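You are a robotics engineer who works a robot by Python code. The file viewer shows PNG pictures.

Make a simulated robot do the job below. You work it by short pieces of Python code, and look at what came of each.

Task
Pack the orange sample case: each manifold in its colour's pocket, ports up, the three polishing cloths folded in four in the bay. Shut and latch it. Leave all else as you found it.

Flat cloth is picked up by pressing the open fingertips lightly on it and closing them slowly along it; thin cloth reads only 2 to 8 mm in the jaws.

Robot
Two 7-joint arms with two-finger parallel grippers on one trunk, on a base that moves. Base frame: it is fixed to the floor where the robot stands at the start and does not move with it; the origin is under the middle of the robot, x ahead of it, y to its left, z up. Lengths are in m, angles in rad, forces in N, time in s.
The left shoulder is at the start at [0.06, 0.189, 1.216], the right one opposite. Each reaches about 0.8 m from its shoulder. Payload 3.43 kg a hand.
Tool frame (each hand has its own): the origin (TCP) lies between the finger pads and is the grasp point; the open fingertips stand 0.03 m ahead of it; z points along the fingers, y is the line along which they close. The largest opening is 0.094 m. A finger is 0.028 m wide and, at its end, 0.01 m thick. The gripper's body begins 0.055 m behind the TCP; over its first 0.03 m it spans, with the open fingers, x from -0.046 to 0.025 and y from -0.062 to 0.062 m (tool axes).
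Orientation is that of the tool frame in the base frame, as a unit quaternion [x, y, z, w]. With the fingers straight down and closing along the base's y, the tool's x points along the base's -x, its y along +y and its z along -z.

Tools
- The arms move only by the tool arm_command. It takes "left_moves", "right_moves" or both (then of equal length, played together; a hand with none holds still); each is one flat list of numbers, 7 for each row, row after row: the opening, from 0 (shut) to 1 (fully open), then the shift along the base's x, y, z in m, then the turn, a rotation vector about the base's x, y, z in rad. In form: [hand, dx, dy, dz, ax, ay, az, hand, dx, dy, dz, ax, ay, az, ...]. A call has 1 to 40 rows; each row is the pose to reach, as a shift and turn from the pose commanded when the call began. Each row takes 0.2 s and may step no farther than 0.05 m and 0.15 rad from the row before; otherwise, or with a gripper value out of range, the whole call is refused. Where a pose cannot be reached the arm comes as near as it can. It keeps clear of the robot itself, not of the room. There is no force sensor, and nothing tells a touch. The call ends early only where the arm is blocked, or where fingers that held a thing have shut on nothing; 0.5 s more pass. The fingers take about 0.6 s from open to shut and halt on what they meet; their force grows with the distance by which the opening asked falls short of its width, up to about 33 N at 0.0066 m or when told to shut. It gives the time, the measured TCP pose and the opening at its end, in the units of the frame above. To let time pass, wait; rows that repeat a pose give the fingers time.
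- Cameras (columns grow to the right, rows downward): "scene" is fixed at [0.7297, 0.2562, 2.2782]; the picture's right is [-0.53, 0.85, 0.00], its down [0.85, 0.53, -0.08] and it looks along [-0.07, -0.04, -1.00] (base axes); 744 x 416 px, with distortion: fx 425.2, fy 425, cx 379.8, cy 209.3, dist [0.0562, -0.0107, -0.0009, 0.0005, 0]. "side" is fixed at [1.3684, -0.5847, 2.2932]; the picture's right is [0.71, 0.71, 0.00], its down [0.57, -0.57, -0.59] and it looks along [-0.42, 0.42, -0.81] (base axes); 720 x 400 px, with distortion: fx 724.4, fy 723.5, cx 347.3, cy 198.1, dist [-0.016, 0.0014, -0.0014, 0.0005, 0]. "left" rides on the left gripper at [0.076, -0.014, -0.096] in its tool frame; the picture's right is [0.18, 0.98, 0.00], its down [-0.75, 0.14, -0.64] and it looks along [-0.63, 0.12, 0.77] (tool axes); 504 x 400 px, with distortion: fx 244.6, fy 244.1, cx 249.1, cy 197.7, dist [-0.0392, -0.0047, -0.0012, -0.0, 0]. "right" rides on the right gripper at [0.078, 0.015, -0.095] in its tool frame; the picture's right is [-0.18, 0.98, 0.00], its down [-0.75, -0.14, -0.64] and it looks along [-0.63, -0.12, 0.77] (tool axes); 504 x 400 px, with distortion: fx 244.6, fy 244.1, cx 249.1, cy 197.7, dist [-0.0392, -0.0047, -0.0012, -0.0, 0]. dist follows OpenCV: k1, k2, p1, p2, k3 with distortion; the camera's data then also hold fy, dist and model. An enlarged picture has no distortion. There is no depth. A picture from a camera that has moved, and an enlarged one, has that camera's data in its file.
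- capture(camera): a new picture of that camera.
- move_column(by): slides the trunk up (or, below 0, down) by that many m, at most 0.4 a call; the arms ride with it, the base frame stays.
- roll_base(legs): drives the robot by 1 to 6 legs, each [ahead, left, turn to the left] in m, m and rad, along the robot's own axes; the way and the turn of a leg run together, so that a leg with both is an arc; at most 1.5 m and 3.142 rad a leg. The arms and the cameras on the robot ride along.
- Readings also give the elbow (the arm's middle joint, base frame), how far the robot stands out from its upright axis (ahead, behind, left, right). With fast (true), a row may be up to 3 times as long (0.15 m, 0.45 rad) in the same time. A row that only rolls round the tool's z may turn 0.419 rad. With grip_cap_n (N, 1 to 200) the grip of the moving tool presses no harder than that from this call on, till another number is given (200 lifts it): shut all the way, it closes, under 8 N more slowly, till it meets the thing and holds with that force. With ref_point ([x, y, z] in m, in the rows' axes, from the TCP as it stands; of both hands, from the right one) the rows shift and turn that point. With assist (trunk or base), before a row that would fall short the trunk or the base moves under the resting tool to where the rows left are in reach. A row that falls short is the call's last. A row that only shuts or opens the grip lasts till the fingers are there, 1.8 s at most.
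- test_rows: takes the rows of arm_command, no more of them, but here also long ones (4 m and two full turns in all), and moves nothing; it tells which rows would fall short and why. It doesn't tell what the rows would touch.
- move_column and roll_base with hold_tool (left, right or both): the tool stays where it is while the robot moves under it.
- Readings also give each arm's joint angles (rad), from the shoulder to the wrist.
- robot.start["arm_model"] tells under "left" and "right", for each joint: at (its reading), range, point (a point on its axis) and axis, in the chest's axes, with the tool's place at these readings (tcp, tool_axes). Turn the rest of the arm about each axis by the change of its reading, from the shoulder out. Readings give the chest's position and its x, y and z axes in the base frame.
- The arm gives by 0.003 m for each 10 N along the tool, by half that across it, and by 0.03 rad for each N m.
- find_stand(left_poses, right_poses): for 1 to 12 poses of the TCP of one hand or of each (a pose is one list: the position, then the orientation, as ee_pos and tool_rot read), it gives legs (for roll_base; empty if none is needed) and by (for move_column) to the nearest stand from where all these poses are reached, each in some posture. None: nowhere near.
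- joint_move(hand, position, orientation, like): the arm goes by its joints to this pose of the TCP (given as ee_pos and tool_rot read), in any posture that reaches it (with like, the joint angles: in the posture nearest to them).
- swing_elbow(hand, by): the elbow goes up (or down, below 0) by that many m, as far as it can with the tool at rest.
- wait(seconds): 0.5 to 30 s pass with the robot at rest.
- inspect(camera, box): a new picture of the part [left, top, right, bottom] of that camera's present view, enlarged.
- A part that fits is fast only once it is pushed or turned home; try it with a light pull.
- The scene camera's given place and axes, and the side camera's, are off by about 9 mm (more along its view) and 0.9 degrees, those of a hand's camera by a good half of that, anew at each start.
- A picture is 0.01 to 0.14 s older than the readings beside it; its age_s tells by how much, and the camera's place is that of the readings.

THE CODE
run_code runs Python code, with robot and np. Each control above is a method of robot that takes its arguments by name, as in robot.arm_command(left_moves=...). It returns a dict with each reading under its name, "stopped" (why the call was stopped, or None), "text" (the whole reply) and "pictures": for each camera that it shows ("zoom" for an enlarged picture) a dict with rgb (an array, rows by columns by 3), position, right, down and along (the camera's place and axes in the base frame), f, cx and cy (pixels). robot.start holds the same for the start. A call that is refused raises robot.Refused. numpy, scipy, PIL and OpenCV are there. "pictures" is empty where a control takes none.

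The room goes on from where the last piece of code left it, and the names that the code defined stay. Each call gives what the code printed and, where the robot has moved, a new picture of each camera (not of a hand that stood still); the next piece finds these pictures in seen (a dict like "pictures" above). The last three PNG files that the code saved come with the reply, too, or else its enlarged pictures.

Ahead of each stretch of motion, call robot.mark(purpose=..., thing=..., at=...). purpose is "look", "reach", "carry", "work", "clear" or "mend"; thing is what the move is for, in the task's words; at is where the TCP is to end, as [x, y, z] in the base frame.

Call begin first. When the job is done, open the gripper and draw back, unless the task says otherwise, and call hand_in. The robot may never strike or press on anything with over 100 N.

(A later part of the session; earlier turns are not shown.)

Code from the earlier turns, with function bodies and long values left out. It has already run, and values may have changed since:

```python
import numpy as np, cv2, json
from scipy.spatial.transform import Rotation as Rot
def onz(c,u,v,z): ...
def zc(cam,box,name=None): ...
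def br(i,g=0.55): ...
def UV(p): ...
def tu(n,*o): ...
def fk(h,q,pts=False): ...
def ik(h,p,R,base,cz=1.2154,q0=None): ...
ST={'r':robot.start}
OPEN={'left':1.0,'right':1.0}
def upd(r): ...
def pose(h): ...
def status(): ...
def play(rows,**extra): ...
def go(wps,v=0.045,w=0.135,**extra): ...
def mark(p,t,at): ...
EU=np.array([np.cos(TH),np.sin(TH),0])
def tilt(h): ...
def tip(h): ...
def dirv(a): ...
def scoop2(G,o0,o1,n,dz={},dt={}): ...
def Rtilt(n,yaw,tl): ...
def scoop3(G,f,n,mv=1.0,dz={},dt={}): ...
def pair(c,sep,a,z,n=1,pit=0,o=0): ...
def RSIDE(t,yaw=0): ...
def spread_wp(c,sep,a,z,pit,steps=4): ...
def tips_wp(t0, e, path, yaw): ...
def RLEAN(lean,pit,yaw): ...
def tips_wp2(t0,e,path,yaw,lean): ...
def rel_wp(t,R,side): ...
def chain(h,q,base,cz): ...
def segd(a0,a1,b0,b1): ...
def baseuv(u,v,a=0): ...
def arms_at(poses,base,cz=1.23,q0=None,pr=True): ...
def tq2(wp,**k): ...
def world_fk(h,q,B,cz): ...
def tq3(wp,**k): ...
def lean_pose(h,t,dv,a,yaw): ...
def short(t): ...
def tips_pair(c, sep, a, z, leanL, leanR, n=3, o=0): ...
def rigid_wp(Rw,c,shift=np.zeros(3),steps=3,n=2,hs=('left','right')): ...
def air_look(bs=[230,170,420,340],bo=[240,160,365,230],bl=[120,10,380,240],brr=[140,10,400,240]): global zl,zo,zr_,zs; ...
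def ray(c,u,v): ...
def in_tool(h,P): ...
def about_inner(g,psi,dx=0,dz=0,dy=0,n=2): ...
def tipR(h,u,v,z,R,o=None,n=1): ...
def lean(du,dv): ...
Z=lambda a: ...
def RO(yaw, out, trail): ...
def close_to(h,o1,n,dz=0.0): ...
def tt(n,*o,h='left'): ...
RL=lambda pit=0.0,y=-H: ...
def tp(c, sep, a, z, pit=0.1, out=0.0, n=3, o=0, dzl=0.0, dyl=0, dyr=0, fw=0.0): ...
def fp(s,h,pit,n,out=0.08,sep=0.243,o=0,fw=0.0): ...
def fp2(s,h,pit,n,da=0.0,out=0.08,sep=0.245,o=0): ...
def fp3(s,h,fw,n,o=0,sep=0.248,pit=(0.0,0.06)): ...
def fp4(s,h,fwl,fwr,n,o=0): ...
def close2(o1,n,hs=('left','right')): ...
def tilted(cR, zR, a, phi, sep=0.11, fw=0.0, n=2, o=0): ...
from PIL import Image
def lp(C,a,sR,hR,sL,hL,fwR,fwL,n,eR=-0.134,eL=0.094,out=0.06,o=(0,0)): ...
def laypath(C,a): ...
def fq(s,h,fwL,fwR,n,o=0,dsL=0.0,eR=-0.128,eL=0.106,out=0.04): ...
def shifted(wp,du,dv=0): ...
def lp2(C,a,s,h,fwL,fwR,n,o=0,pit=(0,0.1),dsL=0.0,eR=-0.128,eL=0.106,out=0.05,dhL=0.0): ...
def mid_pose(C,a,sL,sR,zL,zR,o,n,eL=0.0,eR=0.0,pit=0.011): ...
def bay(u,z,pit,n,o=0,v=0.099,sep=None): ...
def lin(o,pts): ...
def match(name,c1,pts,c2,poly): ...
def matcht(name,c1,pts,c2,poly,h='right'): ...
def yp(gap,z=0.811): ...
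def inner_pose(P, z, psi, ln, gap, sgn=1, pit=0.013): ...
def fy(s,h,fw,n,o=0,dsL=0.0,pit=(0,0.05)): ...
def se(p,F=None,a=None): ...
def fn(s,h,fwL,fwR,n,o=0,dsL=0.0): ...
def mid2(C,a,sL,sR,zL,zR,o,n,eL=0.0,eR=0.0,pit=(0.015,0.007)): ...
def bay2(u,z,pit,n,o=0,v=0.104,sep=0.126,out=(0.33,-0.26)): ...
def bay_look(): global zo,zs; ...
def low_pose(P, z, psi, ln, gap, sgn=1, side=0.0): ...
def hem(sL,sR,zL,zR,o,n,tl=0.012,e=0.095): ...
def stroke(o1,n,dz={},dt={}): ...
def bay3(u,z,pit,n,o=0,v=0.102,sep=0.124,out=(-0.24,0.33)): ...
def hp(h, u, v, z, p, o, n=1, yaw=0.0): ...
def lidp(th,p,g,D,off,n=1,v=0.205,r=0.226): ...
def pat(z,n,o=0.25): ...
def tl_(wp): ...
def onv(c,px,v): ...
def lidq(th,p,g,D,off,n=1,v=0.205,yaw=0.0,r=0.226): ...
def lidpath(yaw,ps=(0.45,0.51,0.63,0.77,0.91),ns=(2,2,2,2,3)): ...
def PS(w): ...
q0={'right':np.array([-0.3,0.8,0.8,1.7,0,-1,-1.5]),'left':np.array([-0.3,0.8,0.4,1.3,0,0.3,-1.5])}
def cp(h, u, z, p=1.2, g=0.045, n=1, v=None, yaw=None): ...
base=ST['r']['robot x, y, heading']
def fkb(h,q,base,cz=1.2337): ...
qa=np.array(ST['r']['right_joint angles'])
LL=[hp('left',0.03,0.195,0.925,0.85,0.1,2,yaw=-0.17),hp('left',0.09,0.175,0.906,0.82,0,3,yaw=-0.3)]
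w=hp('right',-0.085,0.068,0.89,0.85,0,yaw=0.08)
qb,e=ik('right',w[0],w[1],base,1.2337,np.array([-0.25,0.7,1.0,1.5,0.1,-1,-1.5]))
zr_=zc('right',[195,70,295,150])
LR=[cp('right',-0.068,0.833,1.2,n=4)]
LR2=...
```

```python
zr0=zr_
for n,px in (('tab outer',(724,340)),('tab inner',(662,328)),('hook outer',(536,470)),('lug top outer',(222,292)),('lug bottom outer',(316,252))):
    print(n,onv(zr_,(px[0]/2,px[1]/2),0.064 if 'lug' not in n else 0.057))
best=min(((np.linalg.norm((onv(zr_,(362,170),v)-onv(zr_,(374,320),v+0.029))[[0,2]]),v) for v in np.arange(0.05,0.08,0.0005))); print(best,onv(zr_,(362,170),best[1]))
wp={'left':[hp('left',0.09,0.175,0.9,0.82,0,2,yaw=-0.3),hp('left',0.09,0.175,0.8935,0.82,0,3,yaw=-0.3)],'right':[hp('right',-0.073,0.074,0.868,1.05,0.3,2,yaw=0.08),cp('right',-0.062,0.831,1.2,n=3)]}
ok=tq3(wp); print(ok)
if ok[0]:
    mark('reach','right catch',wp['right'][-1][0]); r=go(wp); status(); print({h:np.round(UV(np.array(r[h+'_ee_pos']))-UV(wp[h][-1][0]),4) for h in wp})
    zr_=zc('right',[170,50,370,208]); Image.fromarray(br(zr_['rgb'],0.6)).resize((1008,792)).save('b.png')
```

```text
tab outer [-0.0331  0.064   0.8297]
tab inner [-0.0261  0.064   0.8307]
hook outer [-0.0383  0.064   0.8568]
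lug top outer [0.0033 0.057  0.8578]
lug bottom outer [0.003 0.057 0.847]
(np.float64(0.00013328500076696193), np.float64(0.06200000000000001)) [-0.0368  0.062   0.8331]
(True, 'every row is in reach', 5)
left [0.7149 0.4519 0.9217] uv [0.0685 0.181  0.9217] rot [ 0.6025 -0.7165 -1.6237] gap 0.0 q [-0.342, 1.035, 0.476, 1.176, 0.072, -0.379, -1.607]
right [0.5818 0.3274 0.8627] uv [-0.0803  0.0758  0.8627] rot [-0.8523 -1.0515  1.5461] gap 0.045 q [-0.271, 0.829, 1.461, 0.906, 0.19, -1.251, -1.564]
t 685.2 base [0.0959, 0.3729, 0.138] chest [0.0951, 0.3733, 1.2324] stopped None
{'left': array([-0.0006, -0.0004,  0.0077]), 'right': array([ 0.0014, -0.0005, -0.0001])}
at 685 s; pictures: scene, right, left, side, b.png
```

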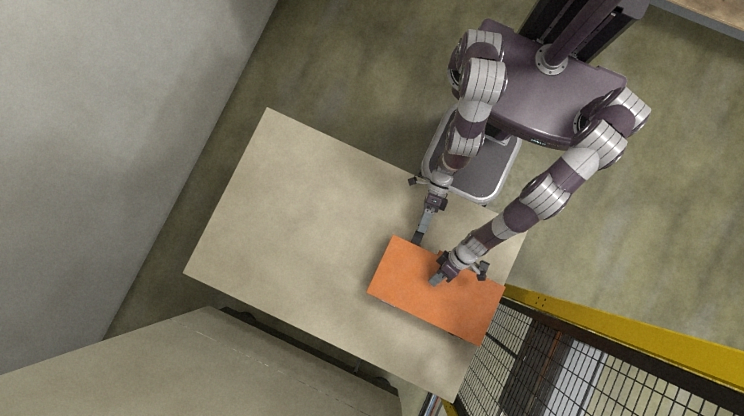

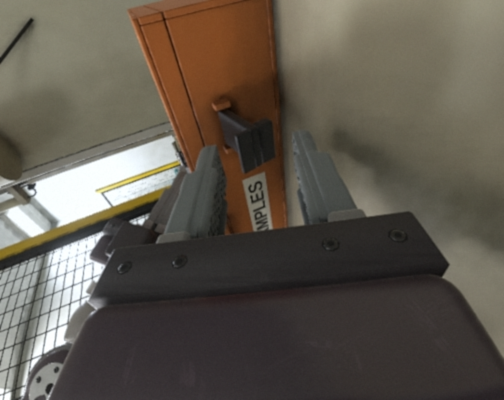

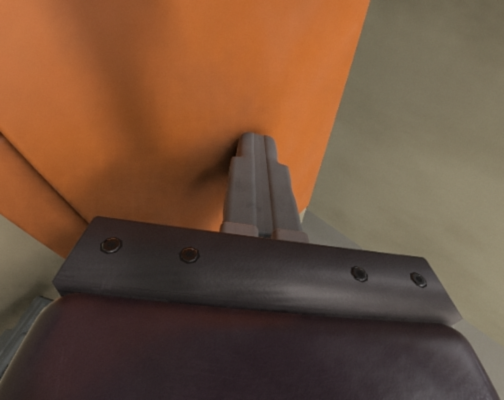

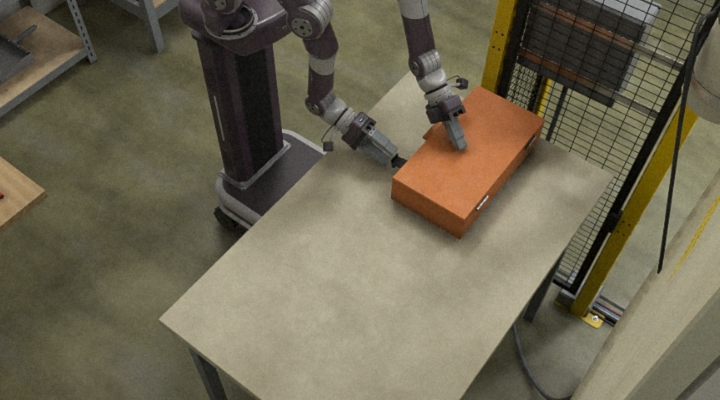

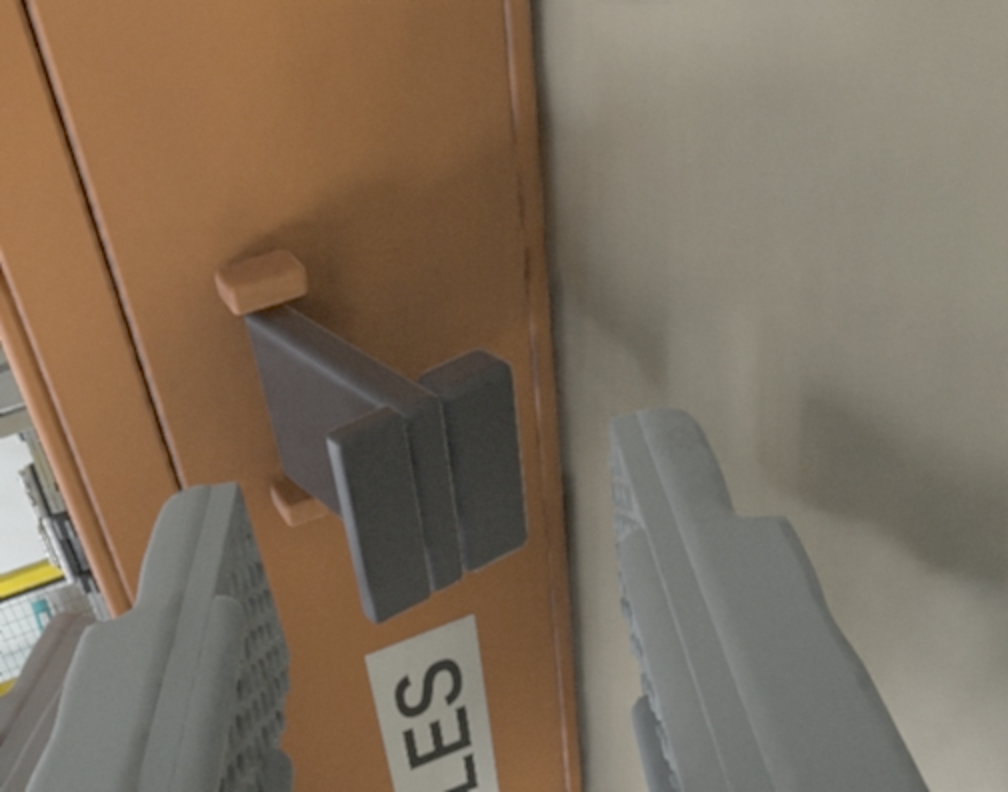

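```python
tu('tab outer',(zr0,362,170),(zr_,509/2,366/2)); tu('tab inner',(zr0,331,164),(zr_,478/2,349/2)); tu('hook outer',(zr0,268,235),(zr_,338/2,443/2)); tu('tab outer left',(zr0,374,320),(zr_,526/2,541/2))
for nm,a,b in (('tab',(509/2,366/2),(526/2,541/2)),('hook',(338/2,443/2),(376/2,622/2))):
    best=min(((np.linalg.norm((onv(zr_,a,v)-onv(zr_,b,v+0.029))[[0,2]]),v) for v in np.arange(0.05,0.08,0.0005))); print(nm,best,onv(zr_,a,best[1]))
tu('lug top outer',(zr0,111,146),(zr_,232/2,288/2)); tu('lug bottom outer',(zr0,158,126),(zr_,302/2,268/2))
p,R=pose('right'); t=tip('right'); print([UV(t+R.apply([0,s*0.0225,0])) for s in (-1,1)])
# where the camera sees the lower pad's near tip corner
print(onv(zr_,(612/2,420/2),0.0785-0.014-0.0005))
```

```text
tab outer [-0.0374  0.0621  0.8335] [0.0004, 0.0004]
tab inner [-0.0315  0.0615  0.8354] [0.0003, 0.0003]
hook outer [-0.043   0.0618  0.8603] [0.0004, 0.0004]
tab outer left [-0.037   0.0909  0.8334] [0.0002, 0.0002]
tab (np.float64(0.00012076163766922002), np.float64(0.06450000000000002)) [-0.0337  0.0645  0.8319]
hook (np.float64(0.00010655576069628186), np.float64(0.06200000000000001)) [-0.0434  0.062   0.8603]
lug top outer [-0.0033  0.0545  0.8616] [0.0001, 0.0001]
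lug bottom outer [-0.0023  0.055   0.8504] [0.0002, 0.0002]
[array([-0.0443,  0.0787,  0.8727]), array([-0.0606,  0.0772,  0.8308])]
[-0.0562  0.064   0.8282]
at 685 s; pictures: none, as the robot has not moved
```

```python
def cr(u,z,n=2,p=1.2): return cp('right',u,z,p,n=n,v=0.0765)
L=[cr(-0.031,0.8265,2),cr(-0.032,0.8516),cr(-0.0276,0.869),cr(-0.0164,0.882)]
wp={'right':L}; ok=tq3(wp); print(ok)
if ok[0]:
    mark('work','right catch',wp['right'][-1][0]); r=go(wp); status(); print(np.round(UV(np.array(r['right_ee_pos']))-UV(L[-1][0]),4))
    zr_=zc('right',[170,50,370,208]); Image.fromarray(br(zr_['rgb'],0.6)).resize((1008,792)).save('b.png')
    zs=zc('side',[375,130,445,200]); Image.fromarray(br(zs['rgb'],0.7)).save('a.png')
```

```text
(True, 'every row is in reach', 8)
left [0.7149 0.4519 0.9217] uv [0.0685 0.181  0.9217] rot [ 0.6025 -0.7165 -1.6237] gap 0.0 q [-0.342, 1.035, 0.478, 1.176, 0.07, -0.377, -1.606]
right [0.6256 0.3321 0.9145] uv [-0.0363  0.0745  0.9145] rot [-0.852  -1.0583  1.5383] gap 0.0451 q [-0.223, 0.644, 1.412, 1.005, 0.152, -1.124, -1.583]
t 687.4 base [0.096, 0.3729, 0.138] chest [0.0952, 0.3733, 1.2324] stopped None
[-0.0002  0.0002  0.0007]
at 687 s; pictures: scene, right, side, b.png, a.png
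```

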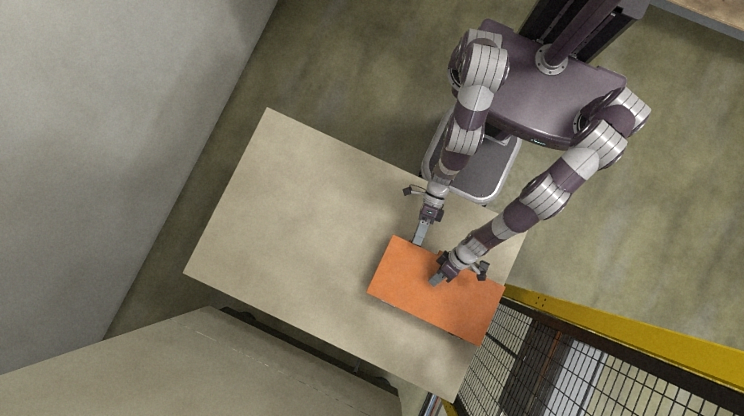

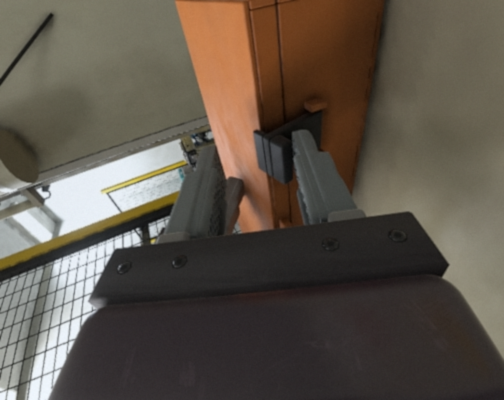

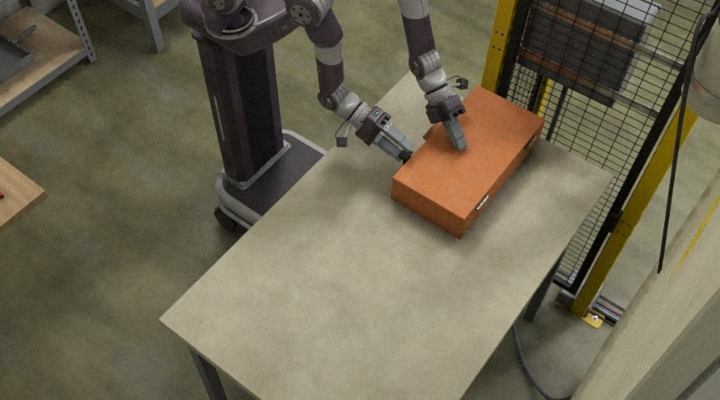

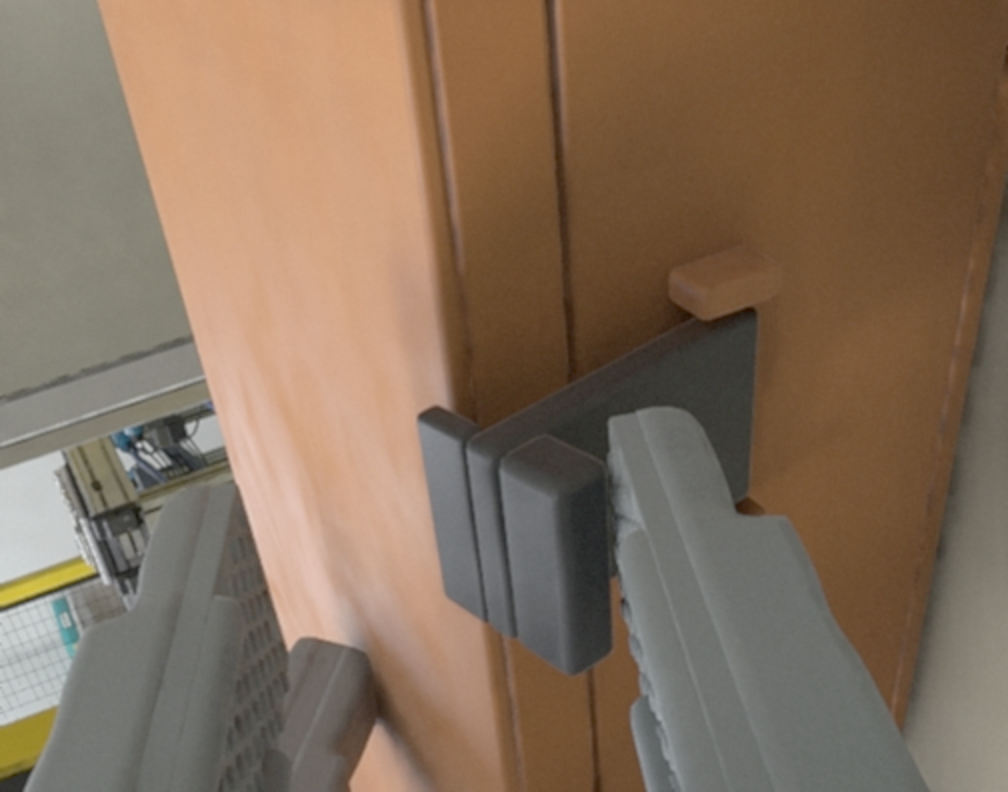

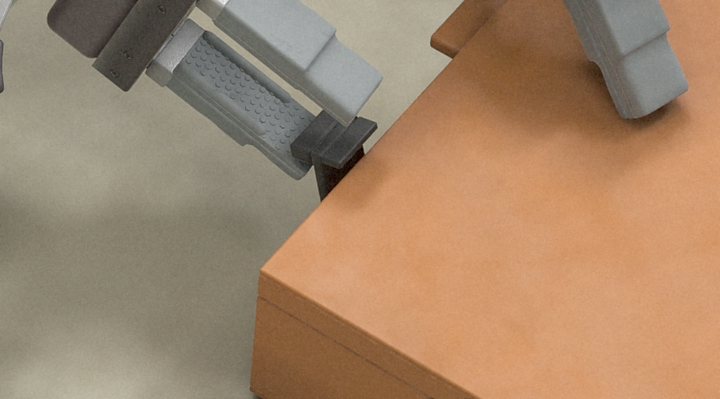

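```python
L=[cr(-0.008,0.8845,2),cr(0.003,0.885,3)]
wp={'right':L}; ok=tq3(wp); print(ok)
if ok[0]:
    mark('work','right catch',wp['right'][-1][0]); r=go(wp); status(); print(np.round(UV(np.array(r['right_ee_pos']))-UV(L[-1][0]),4))
    zr_=zc('right',[170,50,370,208]); Image.fromarray(br(zr_['rgb'],0.6)).resize((1008,792)).save('b.png')
    zs=zc('side',[375,130,445,200]); Image.fromarray(br(zs['rgb'],0.7)).save('a.png')
```

```text
(True, 'every row is in reach', 5)
left [0.715  0.4519 0.922 ] uv [0.0686 0.181  0.922 ] rot [ 0.6073 -0.719  -1.6241] gap 0.0 q [-0.342, 1.038, 0.476, 1.173, 0.073, -0.377, -1.609]
right [0.638  0.3329 0.9147] uv [-0.0239  0.0736  0.9147] rot [-0.8389 -1.0402  1.5484] gap 0.0457 q [-0.209, 0.658, 1.375, 0.99, 0.14, -1.065, -1.588]
t 688.8 base [0.0958, 0.3729, 0.136] chest [0.0941, 0.3728, 1.2323] stopped None
[-0.0072 -0.0007 -0.0021]
at 689 s; pictures: scene, right, side, b.png, a.png
```

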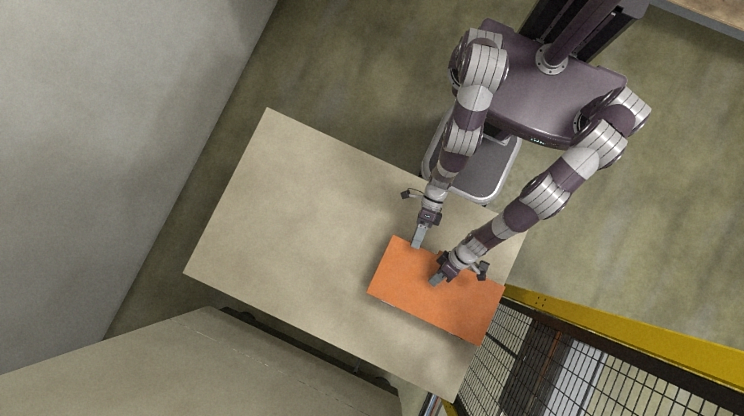

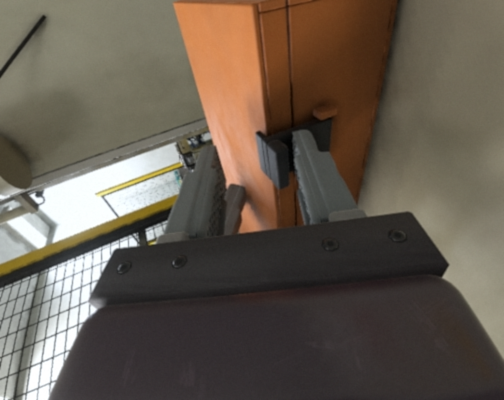

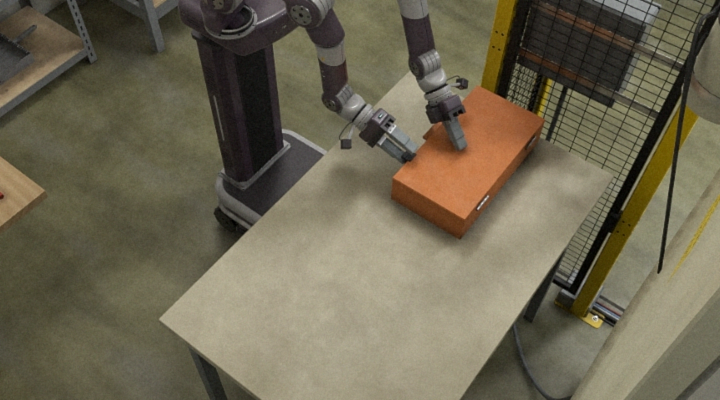

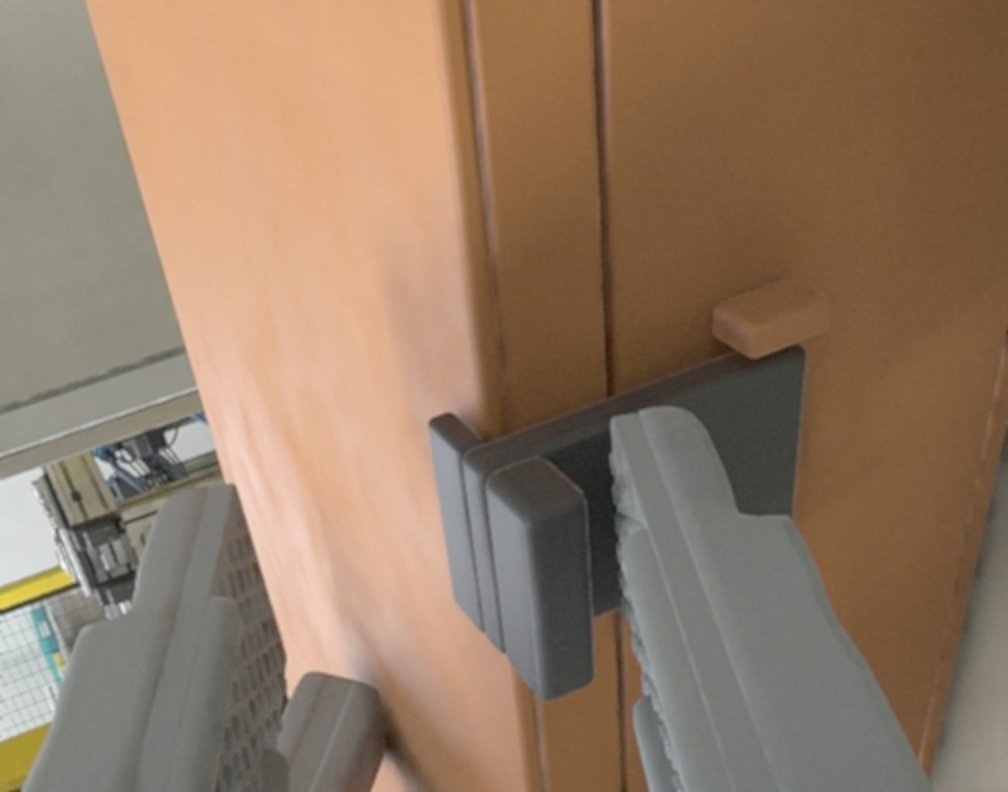

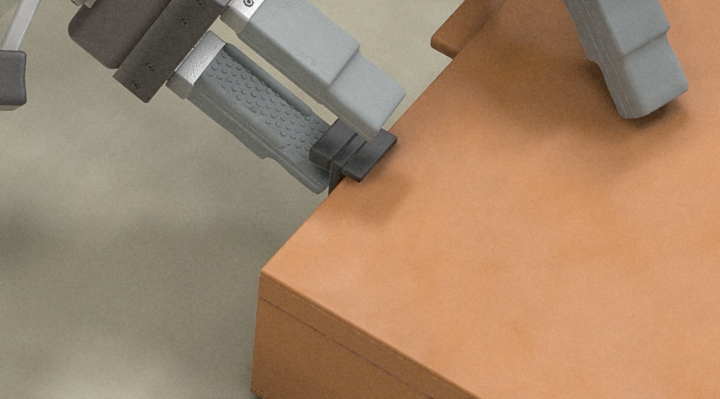

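```python
v0=0.0615
A=onv(zr_,(802/2,347/2),v0); B=onv(zr_,(492/2,478/2),v0); C=onv(zr_,(432/2,422/2),v0); D=onv(zr_,(528/2,520/2),v0)
print('plate bottom outer',A,'plate top outer',B,'angle from vertical',np.degrees(np.arctan2(A[0]-B[0],B[2]-A[2])))
print('hook tip top',C,'tab end top',D,'top slope',np.degrees(np.arctan2(C[2]-D[2],C[0]-D[0])))
z1=zc('side',[398,145,426,170]); Image.fromarray(br(z1['rgb'],0.55)).save('a.png')
z2=zc('scene',[400,225,432,255]); Image.fromarray(br(z2['rgb'],0.55)).save('b.png')
```

```text
plate bottom outer [0.0005 0.0615 0.8515] plate top outer [-0.0038  0.0615  0.8982] angle from vertical 5.219962771755279
hook tip top [0.0134 0.0615 0.8986] tab end top [-0.0144  0.0615  0.8987] top slope -0.14920281334340912
at 689 s; pictures: a.png, b.png
```

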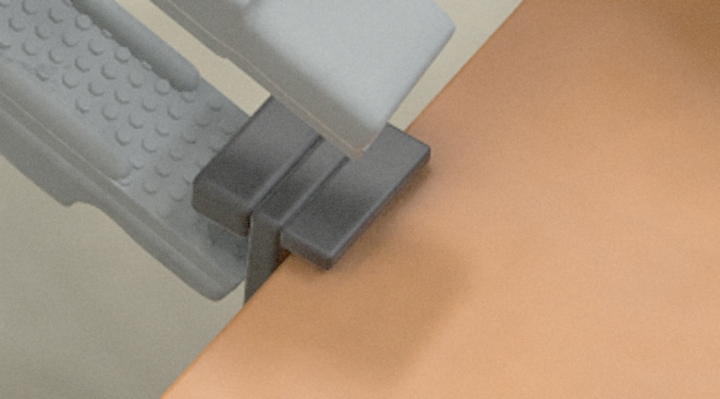

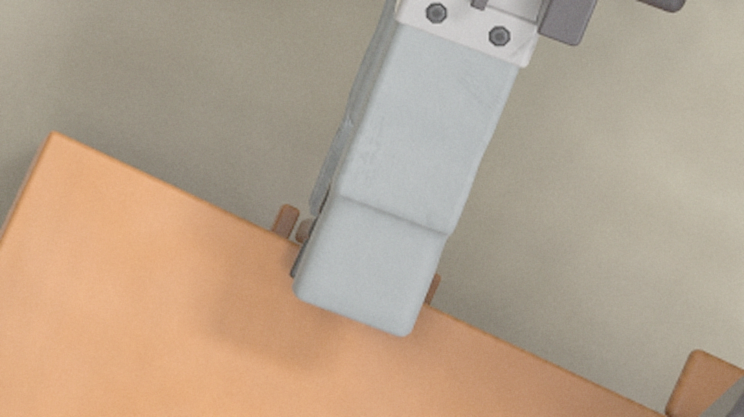

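```python
z1=zc('side',[402,150,420,164]); Image.fromarray(br(z1['rgb'],0.5)).resize((1440,798)).save('a.png')
zz=zc('side',[398,145,426,170])
a=onv(zz,(330,256),0.064); b=onv(zz,(194,185),0.064); print(a,b,np.degrees(np.arctan2(a[2]-b[2],a[0]-b[0])))
a=onv(zz,(431,146),0.0932); b=onv(zz,(274,95),0.0932); print(a,b)
print(UV(onz(zz,289,257,0.89)),UV(onz(zz,170,388,0.89)))
```

```text
[0.0077 0.064  0.8977] [-0.019   0.064   0.8961] 3.385455710237531
[0.0077 0.0932 0.8975] [-0.0227  0.0932  0.8885]
[-0.0006  0.0653  0.89  ] [-0.0004  0.0312  0.89  ]
at 689 s; pictures: a.png
```

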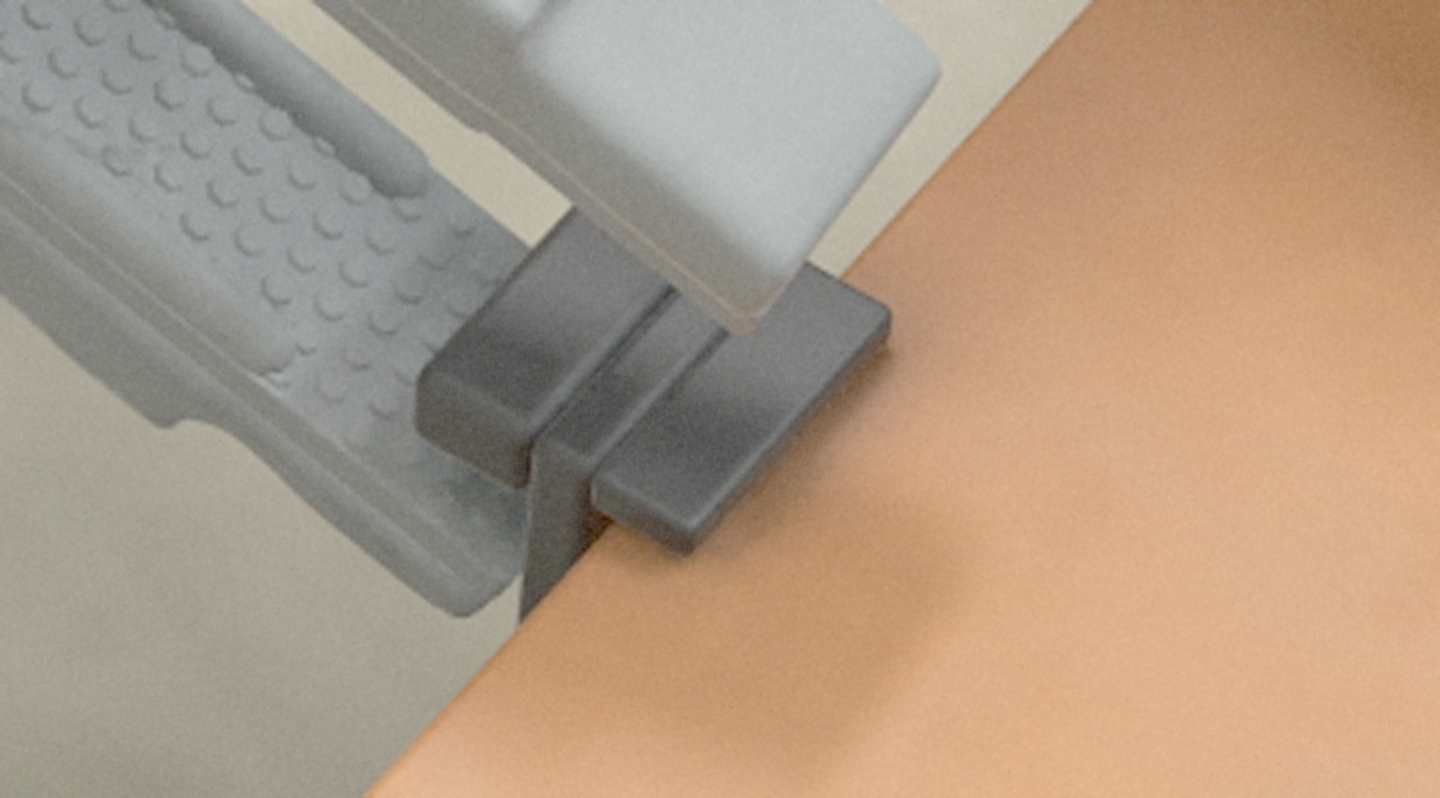

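```python
d=EU*0.004; r=play({'right':np.array([[OPEN['right'],*(d*0.5),0,0,0],[OPEN['right'],*d,0,0,0]])}); status()
zz2=zc('side',[398,145,426,170]); Image.fromarray(br(np.vstack([zz['rgb'],zz2['rgb']]),0.55)).save('a.png')
zr1=zr_; zr_=zc('right',[170,50,370,208]); Image.fromarray(br(np.hstack([zr1['rgb'],zr_['rgb']]),0.6)).save('b.png')
```

```text
left [0.716  0.4524 0.9222] uv [0.0696 0.1814 0.9222] rot [ 0.6097 -0.7214 -1.6219] gap 0.0 q [-0.342, 1.04, 0.475, 1.171, 0.077, -0.379, -1.613]
right [0.6412 0.3332 0.9145] uv [-0.0207  0.0735  0.9145] rot [-0.8359 -1.0371  1.5496] gap 0.0459 q [-0.206, 0.663, 1.365, 0.984, 0.136, -1.051, -1.59]
t 689.7 base [0.0959, 0.3729, 0.138] chest [0.094, 0.3731, 1.2323] stopped None
at 690 s; pictures: scene, right, side, a.png, b.png
```

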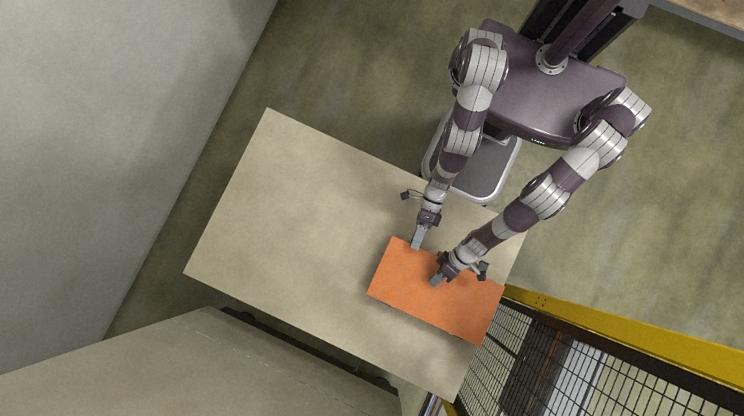

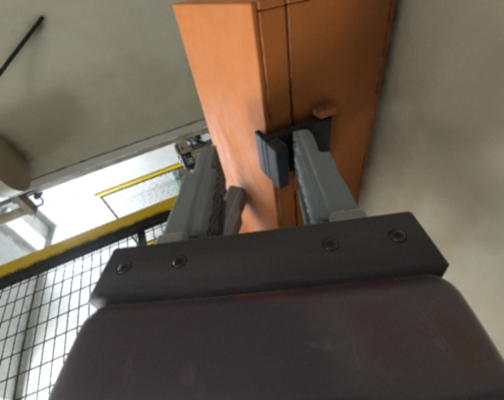

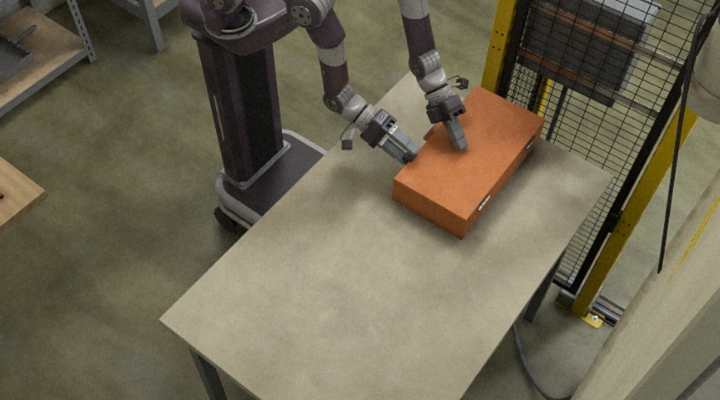

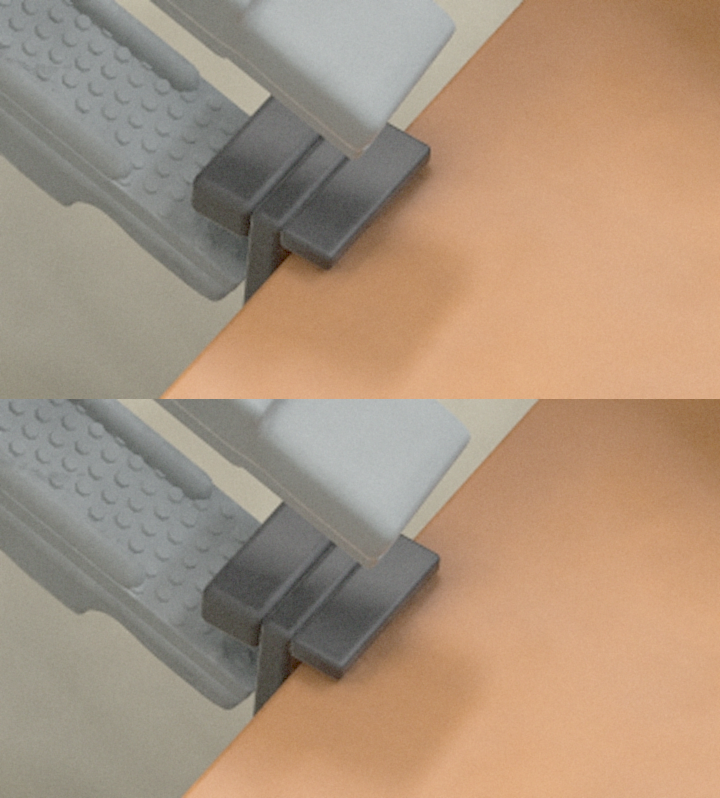

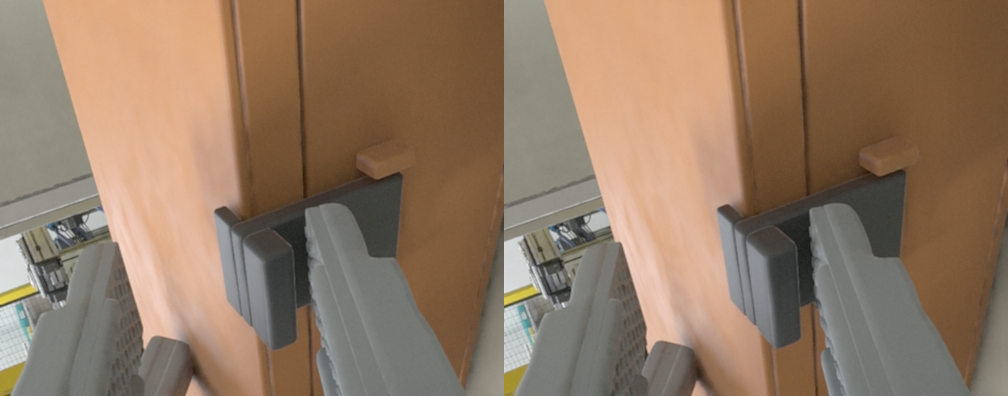

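```python
L=[cr(-0.012,0.884,2),cr(-0.035,0.893,2)]
wp={'right':L}; ok=tq3(wp); print(ok)
mark('clear','right catch',wp['right'][-1][0]); r=go(wp); status()
zz3=zc('side',[398,145,426,170]); z2=zc('scene',[400,225,432,255]); Image.fromarray(br(np.vstack([zz3['rgb'],z2['rgb'][:,:720]]),0.55)).save('a.png')
zr_=zc('right',[220,70,340,165]); Image.fromarray(br(zr_['rgb'],0.5)).resize((1008,792)).save('b.png')
```

```text
(True, 'every row is in reach', 4)
left [0.7163 0.4526 0.9217] uv [0.07   0.1815 0.9217] rot [ 0.6049 -0.7189 -1.6215] gap 0.0 q [-0.342, 1.037, 0.476, 1.175, 0.075, -0.379, -1.611]
right [0.615  0.3319 0.9269] uv [-0.0468  0.0757  0.9269] rot [-0.8608 -1.0772  1.5364] gap 0.045 q [-0.232, 0.578, 1.445, 1.063, 0.152, -1.168, -1.578]
t 691.0 base [0.096, 0.3729, 0.138] chest [0.0954, 0.3735, 1.2324] stopped None
at 691 s; pictures: scene, right, side, a.png, b.png
```

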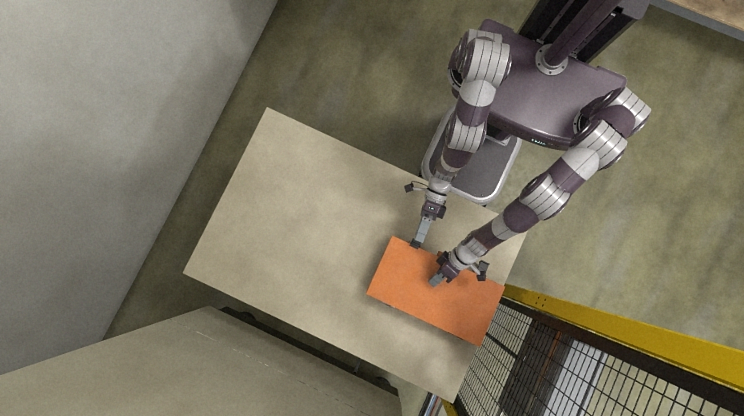

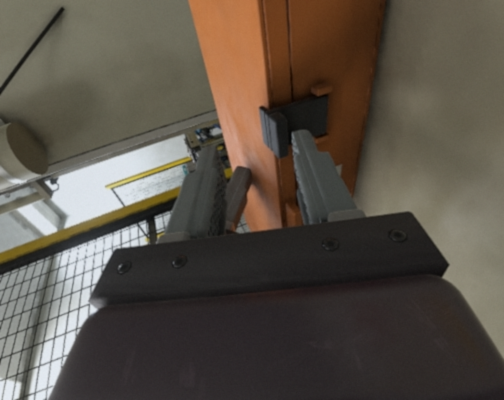

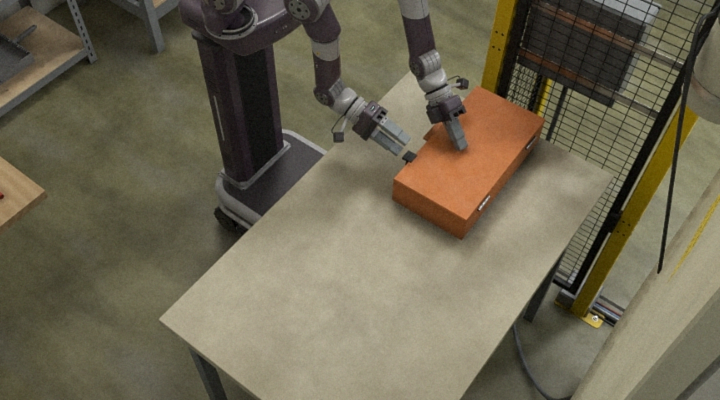

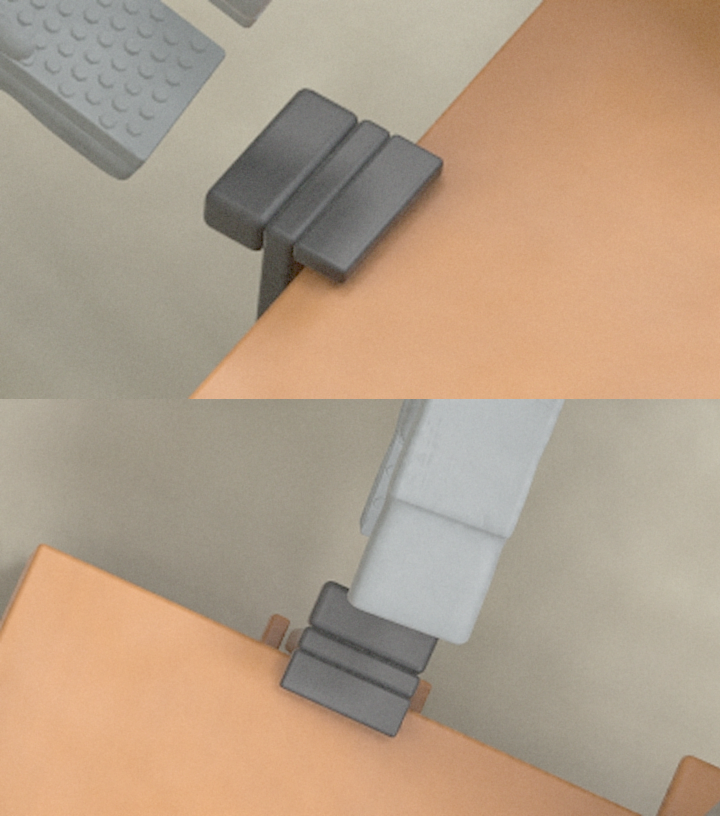

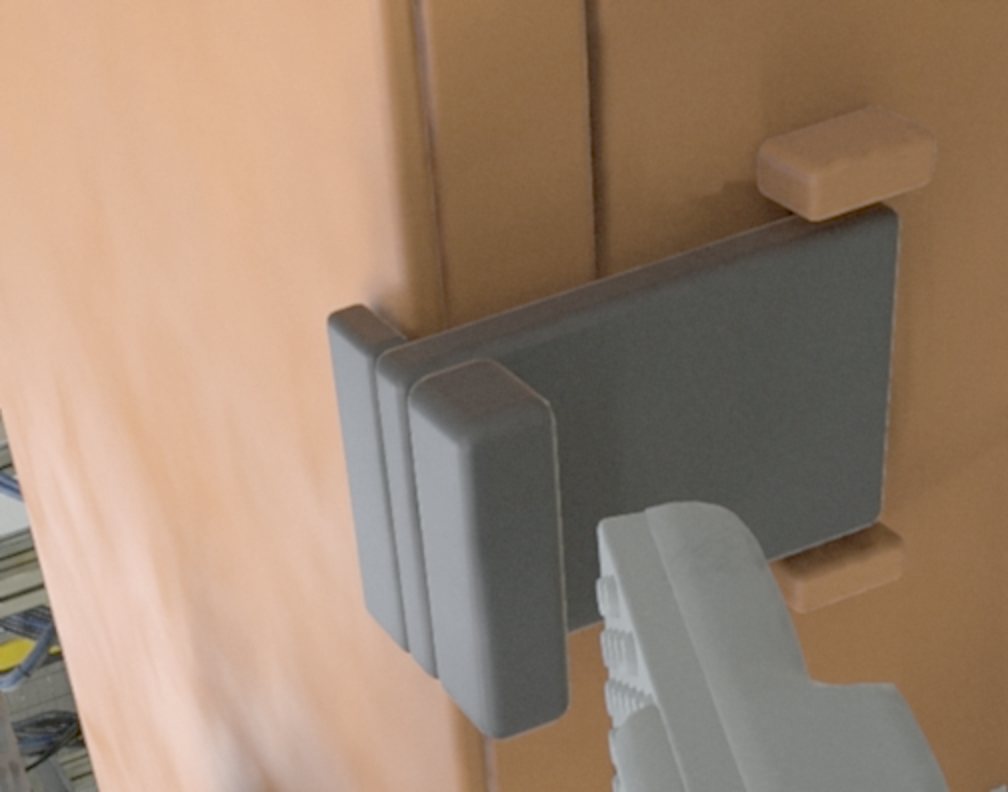

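```python
a=tu('hook tip R',(zz3,345,271),(z2,281,686-399)); b=tu('hook tip L',(zz3,443,160),(z2,395,737-399)); c=tu('tab outer R',(zz3,205,196),(z2,329,580-399))
print('slope deg',np.degrees(np.arctan2(a[2]-c[2],a[0]-c[0])))
print('lid edge',UV(onz(z2,270,651-399,0.89)),UV(onz(z2,420,717-399,0.89)))
a=tu('hook tip R',(zz3,345,271),(zr_,330/2,318/2)); c=tu('tab outer R',(zz3,205,196),(zr_,466/2,442/2)); print('slope deg',np.degrees(np.arctan2(a[2]-c[2],a[0]-c[0])))
zs=zc('side',[380,80,520,245]); zo=zc('scene',[355,225,515,355]); Image.fromarray(br(np.vstack([zs['rgb'],zo['rgb'][:,:720]]),0.8)).save('a.png')
```

```text
hook tip R [0.0113 0.0628 0.8977] [0.0001, 0.0001]
hook tip L [0.0107 0.0921 0.8972] [0.0001, 0.0001]
tab outer R [-0.0161  0.0627  0.8967] [0.0002, 0.0002]
slope deg 2.106532051398004
lid edge [0.0045 0.0574 0.89  ] [0.0036 0.096  0.89  ]
hook tip R [0.0132 0.0591 0.9011] [0.0011, 0.0011]
tab outer R [-0.014   0.059   0.9007] [0.0008, 0.0008]
slope deg 0.8742483862037654
at 691 s; pictures: a.png
```

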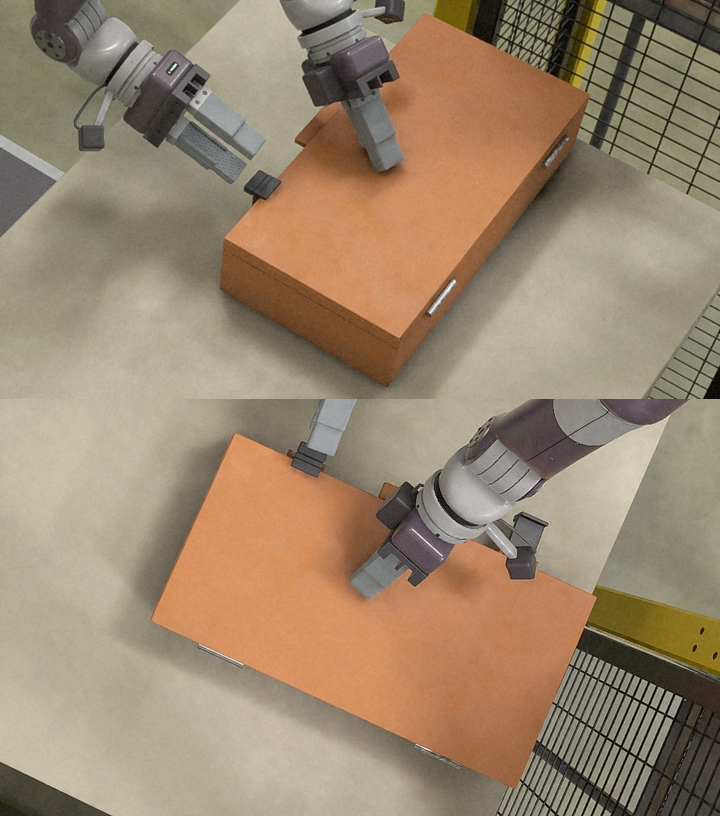

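```python
LL=[hp('left',0.08,0.185,0.922,0.84,0,1,yaw=-0.28),hp('left',-0.01,0.275,0.925,0.98,0.2,3,yaw=-0.15),hp('left',-0.066,0.315,0.89,1.12,0.42,2,yaw=-0.06),cp('left',-0.066,0.832,1.2,n=3)]
LR=[hp('right',-0.027,0.08,0.925,1.15,0.4,1,yaw=0.1),hp('right',0.03,0.14,0.932,0.98,0.15,3,yaw=0.2),hp('right',0.085,0.215,0.915,0.84,0,2,yaw=0.3),hp('right',0.09,0.228,0.8935,0.82,0,3,yaw=0.32)]
wp={'left':LL,'right':LR}; ok=tq3(wp); print(ok)
if ok[0]:
    mark('reach','left catch',wp['left'][-1][0]); r=go(wp); status(); print({h:np.round(UV(np.array(r[h+'_ee_pos']))-UV(wp[h][-1][0]),4) for h in wp})
    zl=zc('left',[140,50,340,208]); Image.fromarray(br(zl['rgb'],0.6)).resize((1008,792)).save('b.png')
```

```text
(True, 'every row is in reach', 11)
left [0.5412 0.5673 0.857 ] uv [-0.0879  0.319   0.857 ] rot [ 0.9529 -0.8698 -1.2943] gap 0.045 q [-0.215, 1.073, 0.986, 1.358, 0.155, -1.457, -1.527]
right [0.7105 0.4895 0.9215] uv [0.0692 0.2189 0.9215] rot [-0.5287 -0.8356  1.8906] gap 0.0 q [-0.391, 0.922, 0.843, 0.785, 0.237, -0.248, -1.756]
t 693.6 base [0.0958, 0.3728, 0.136] chest [0.0948, 0.3724, 1.2327] stopped None
{'left': array([-0.0021, -0.0009, -0.0068]), 'right': array([ 0.0001, -0.0022,  0.0075])}
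at 694 s; pictures: scene, right, left, side, b.png
```

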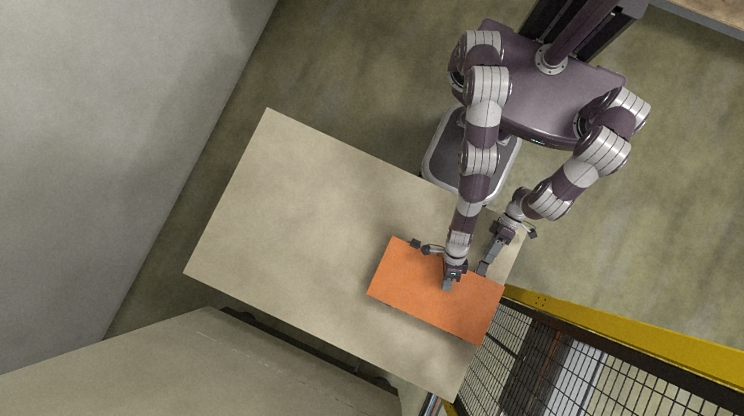

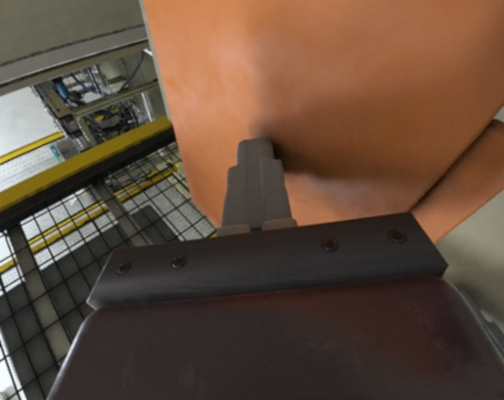

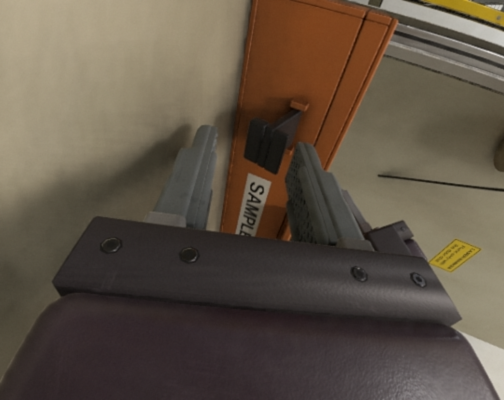

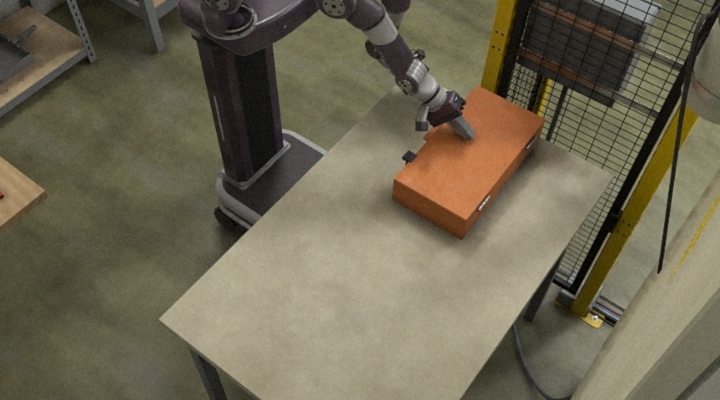

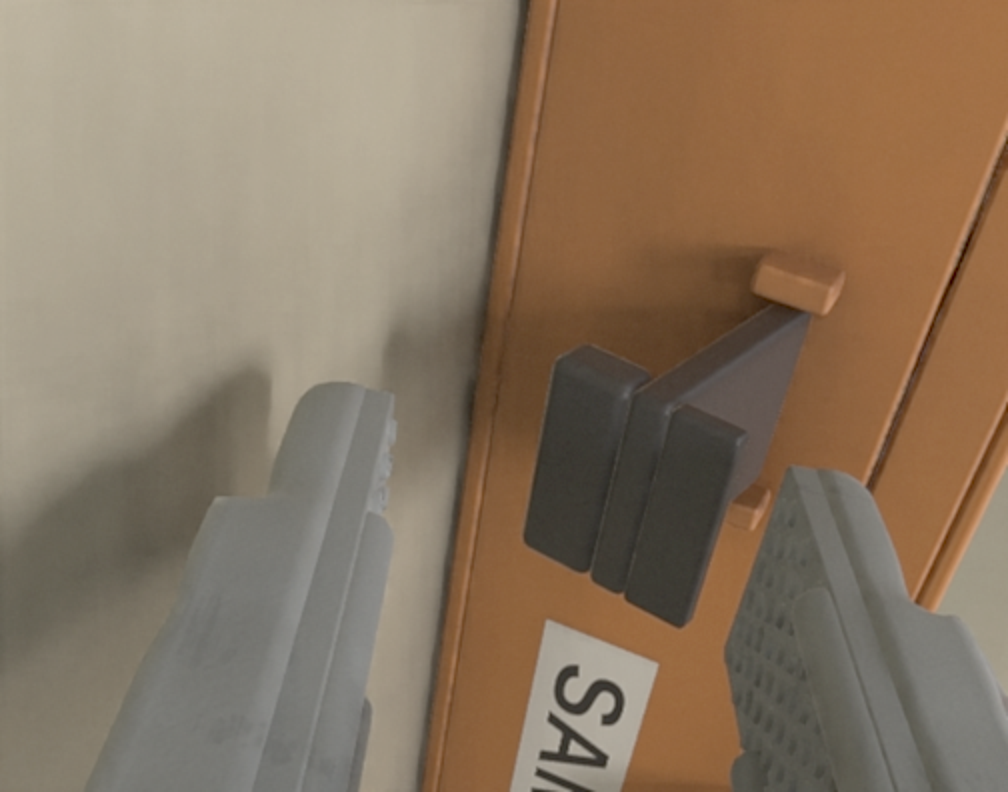

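```python
for nm,a,b in (('tab',(556/2,362/2),(525/2,541/2)),('hook',(738/2,444/2),(682/2,626/2))):
    best=min(((np.linalg.norm((onv(zl,a,v)-onv(zl,b,v-0.0293))[[0,2]]),v) for v in np.arange(0.32,0.35,0.0005))); print(nm,best,onv(zl,a,best[1]),onv(zl,a,0.3335))
print('foot',UV(onz(zl,480/2,350/2,0.8045)),UV(onz(zl,430/2,700/2,0.8045)))
p,R=pose('left'); t=tip('left'); print([UV(t+R.apply([0,s*0.0225,0])) for s in (-1,1)])
P=t+R.apply([0.014,-0.0225,0]); print('pad corner told',UV(P),'seen',onv(zl,(393/2,395/2),UV(P)[1]))
```

```text
tab (np.float64(0.00046059758327244275), np.float64(0.327)) [-0.0342  0.327   0.8304] [-0.0478  0.3335  0.8346]
hook (np.float64(0.0002069473730629652), np.float64(0.3285)) [-0.0422  0.3285  0.8588] [-0.0524  0.3335  0.8601]
foot [0.0041 0.3062 0.8045] [0.0044 0.2237 0.8045]
[array([-0.0686,  0.3181,  0.8249]), array([-0.0517,  0.3172,  0.8666])]
pad corner told [-0.0679  0.3321  0.8249] seen [-0.0668  0.3321  0.8218]
at 694 s; pictures: none, as the robot has not moved
```

```python
def cl(u,z,n=2,p=1.2): return cp('left',u,z,p,n=n,v=0.3155)
L=[cl(-0.031,0.8265,2),cl(-0.032,0.8516),cl(-0.0276,0.869),cl(-0.0164,0.882),cl(-0.008,0.8845,1),cl(0.002,0.885,3)]
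wp={'left':L}; ok=tq3(wp); print(ok)
if ok[0]:
    mark('work','left catch',wp['left'][-1][0]); r=go(wp); status(); print(np.round(UV(np.array(r['left_ee_pos']))-UV(L[-1][0]),4))
    zl=zc('left',[140,50,340,208]); Image.fromarray(br(zl['rgb'],0.6)).resize((1008,792)).save('b.png')
    zo=zc('scene',[355,225,515,355]); Image.fromarray(br(zo['rgb'],0.8)).save('a.png')
```

```text
(True, 'every row is in reach', 12)
left [0.6031 0.5744 0.9161] uv [-0.0256  0.3176  0.9161] rot [ 0.9473 -0.8643 -1.2907] gap 0.0459 q [-0.176, 0.888, 0.892, 1.431, 0.127, -1.246, -1.56]
right [0.7106 0.4895 0.9217] uv [0.0693 0.2189 0.9217] rot [-0.5241 -0.8361  1.894 ] gap 0.0 q [-0.387, 0.927, 0.841, 0.775, 0.218, -0.237, -1.742]
t 696.3 base [0.0958, 0.3729, 0.138] chest [0.0933, 0.3722, 1.2325] stopped None
[-0.0078  0.0007 -0.0007]
at 696 s; pictures: scene, left, side, b.png, a.png
```

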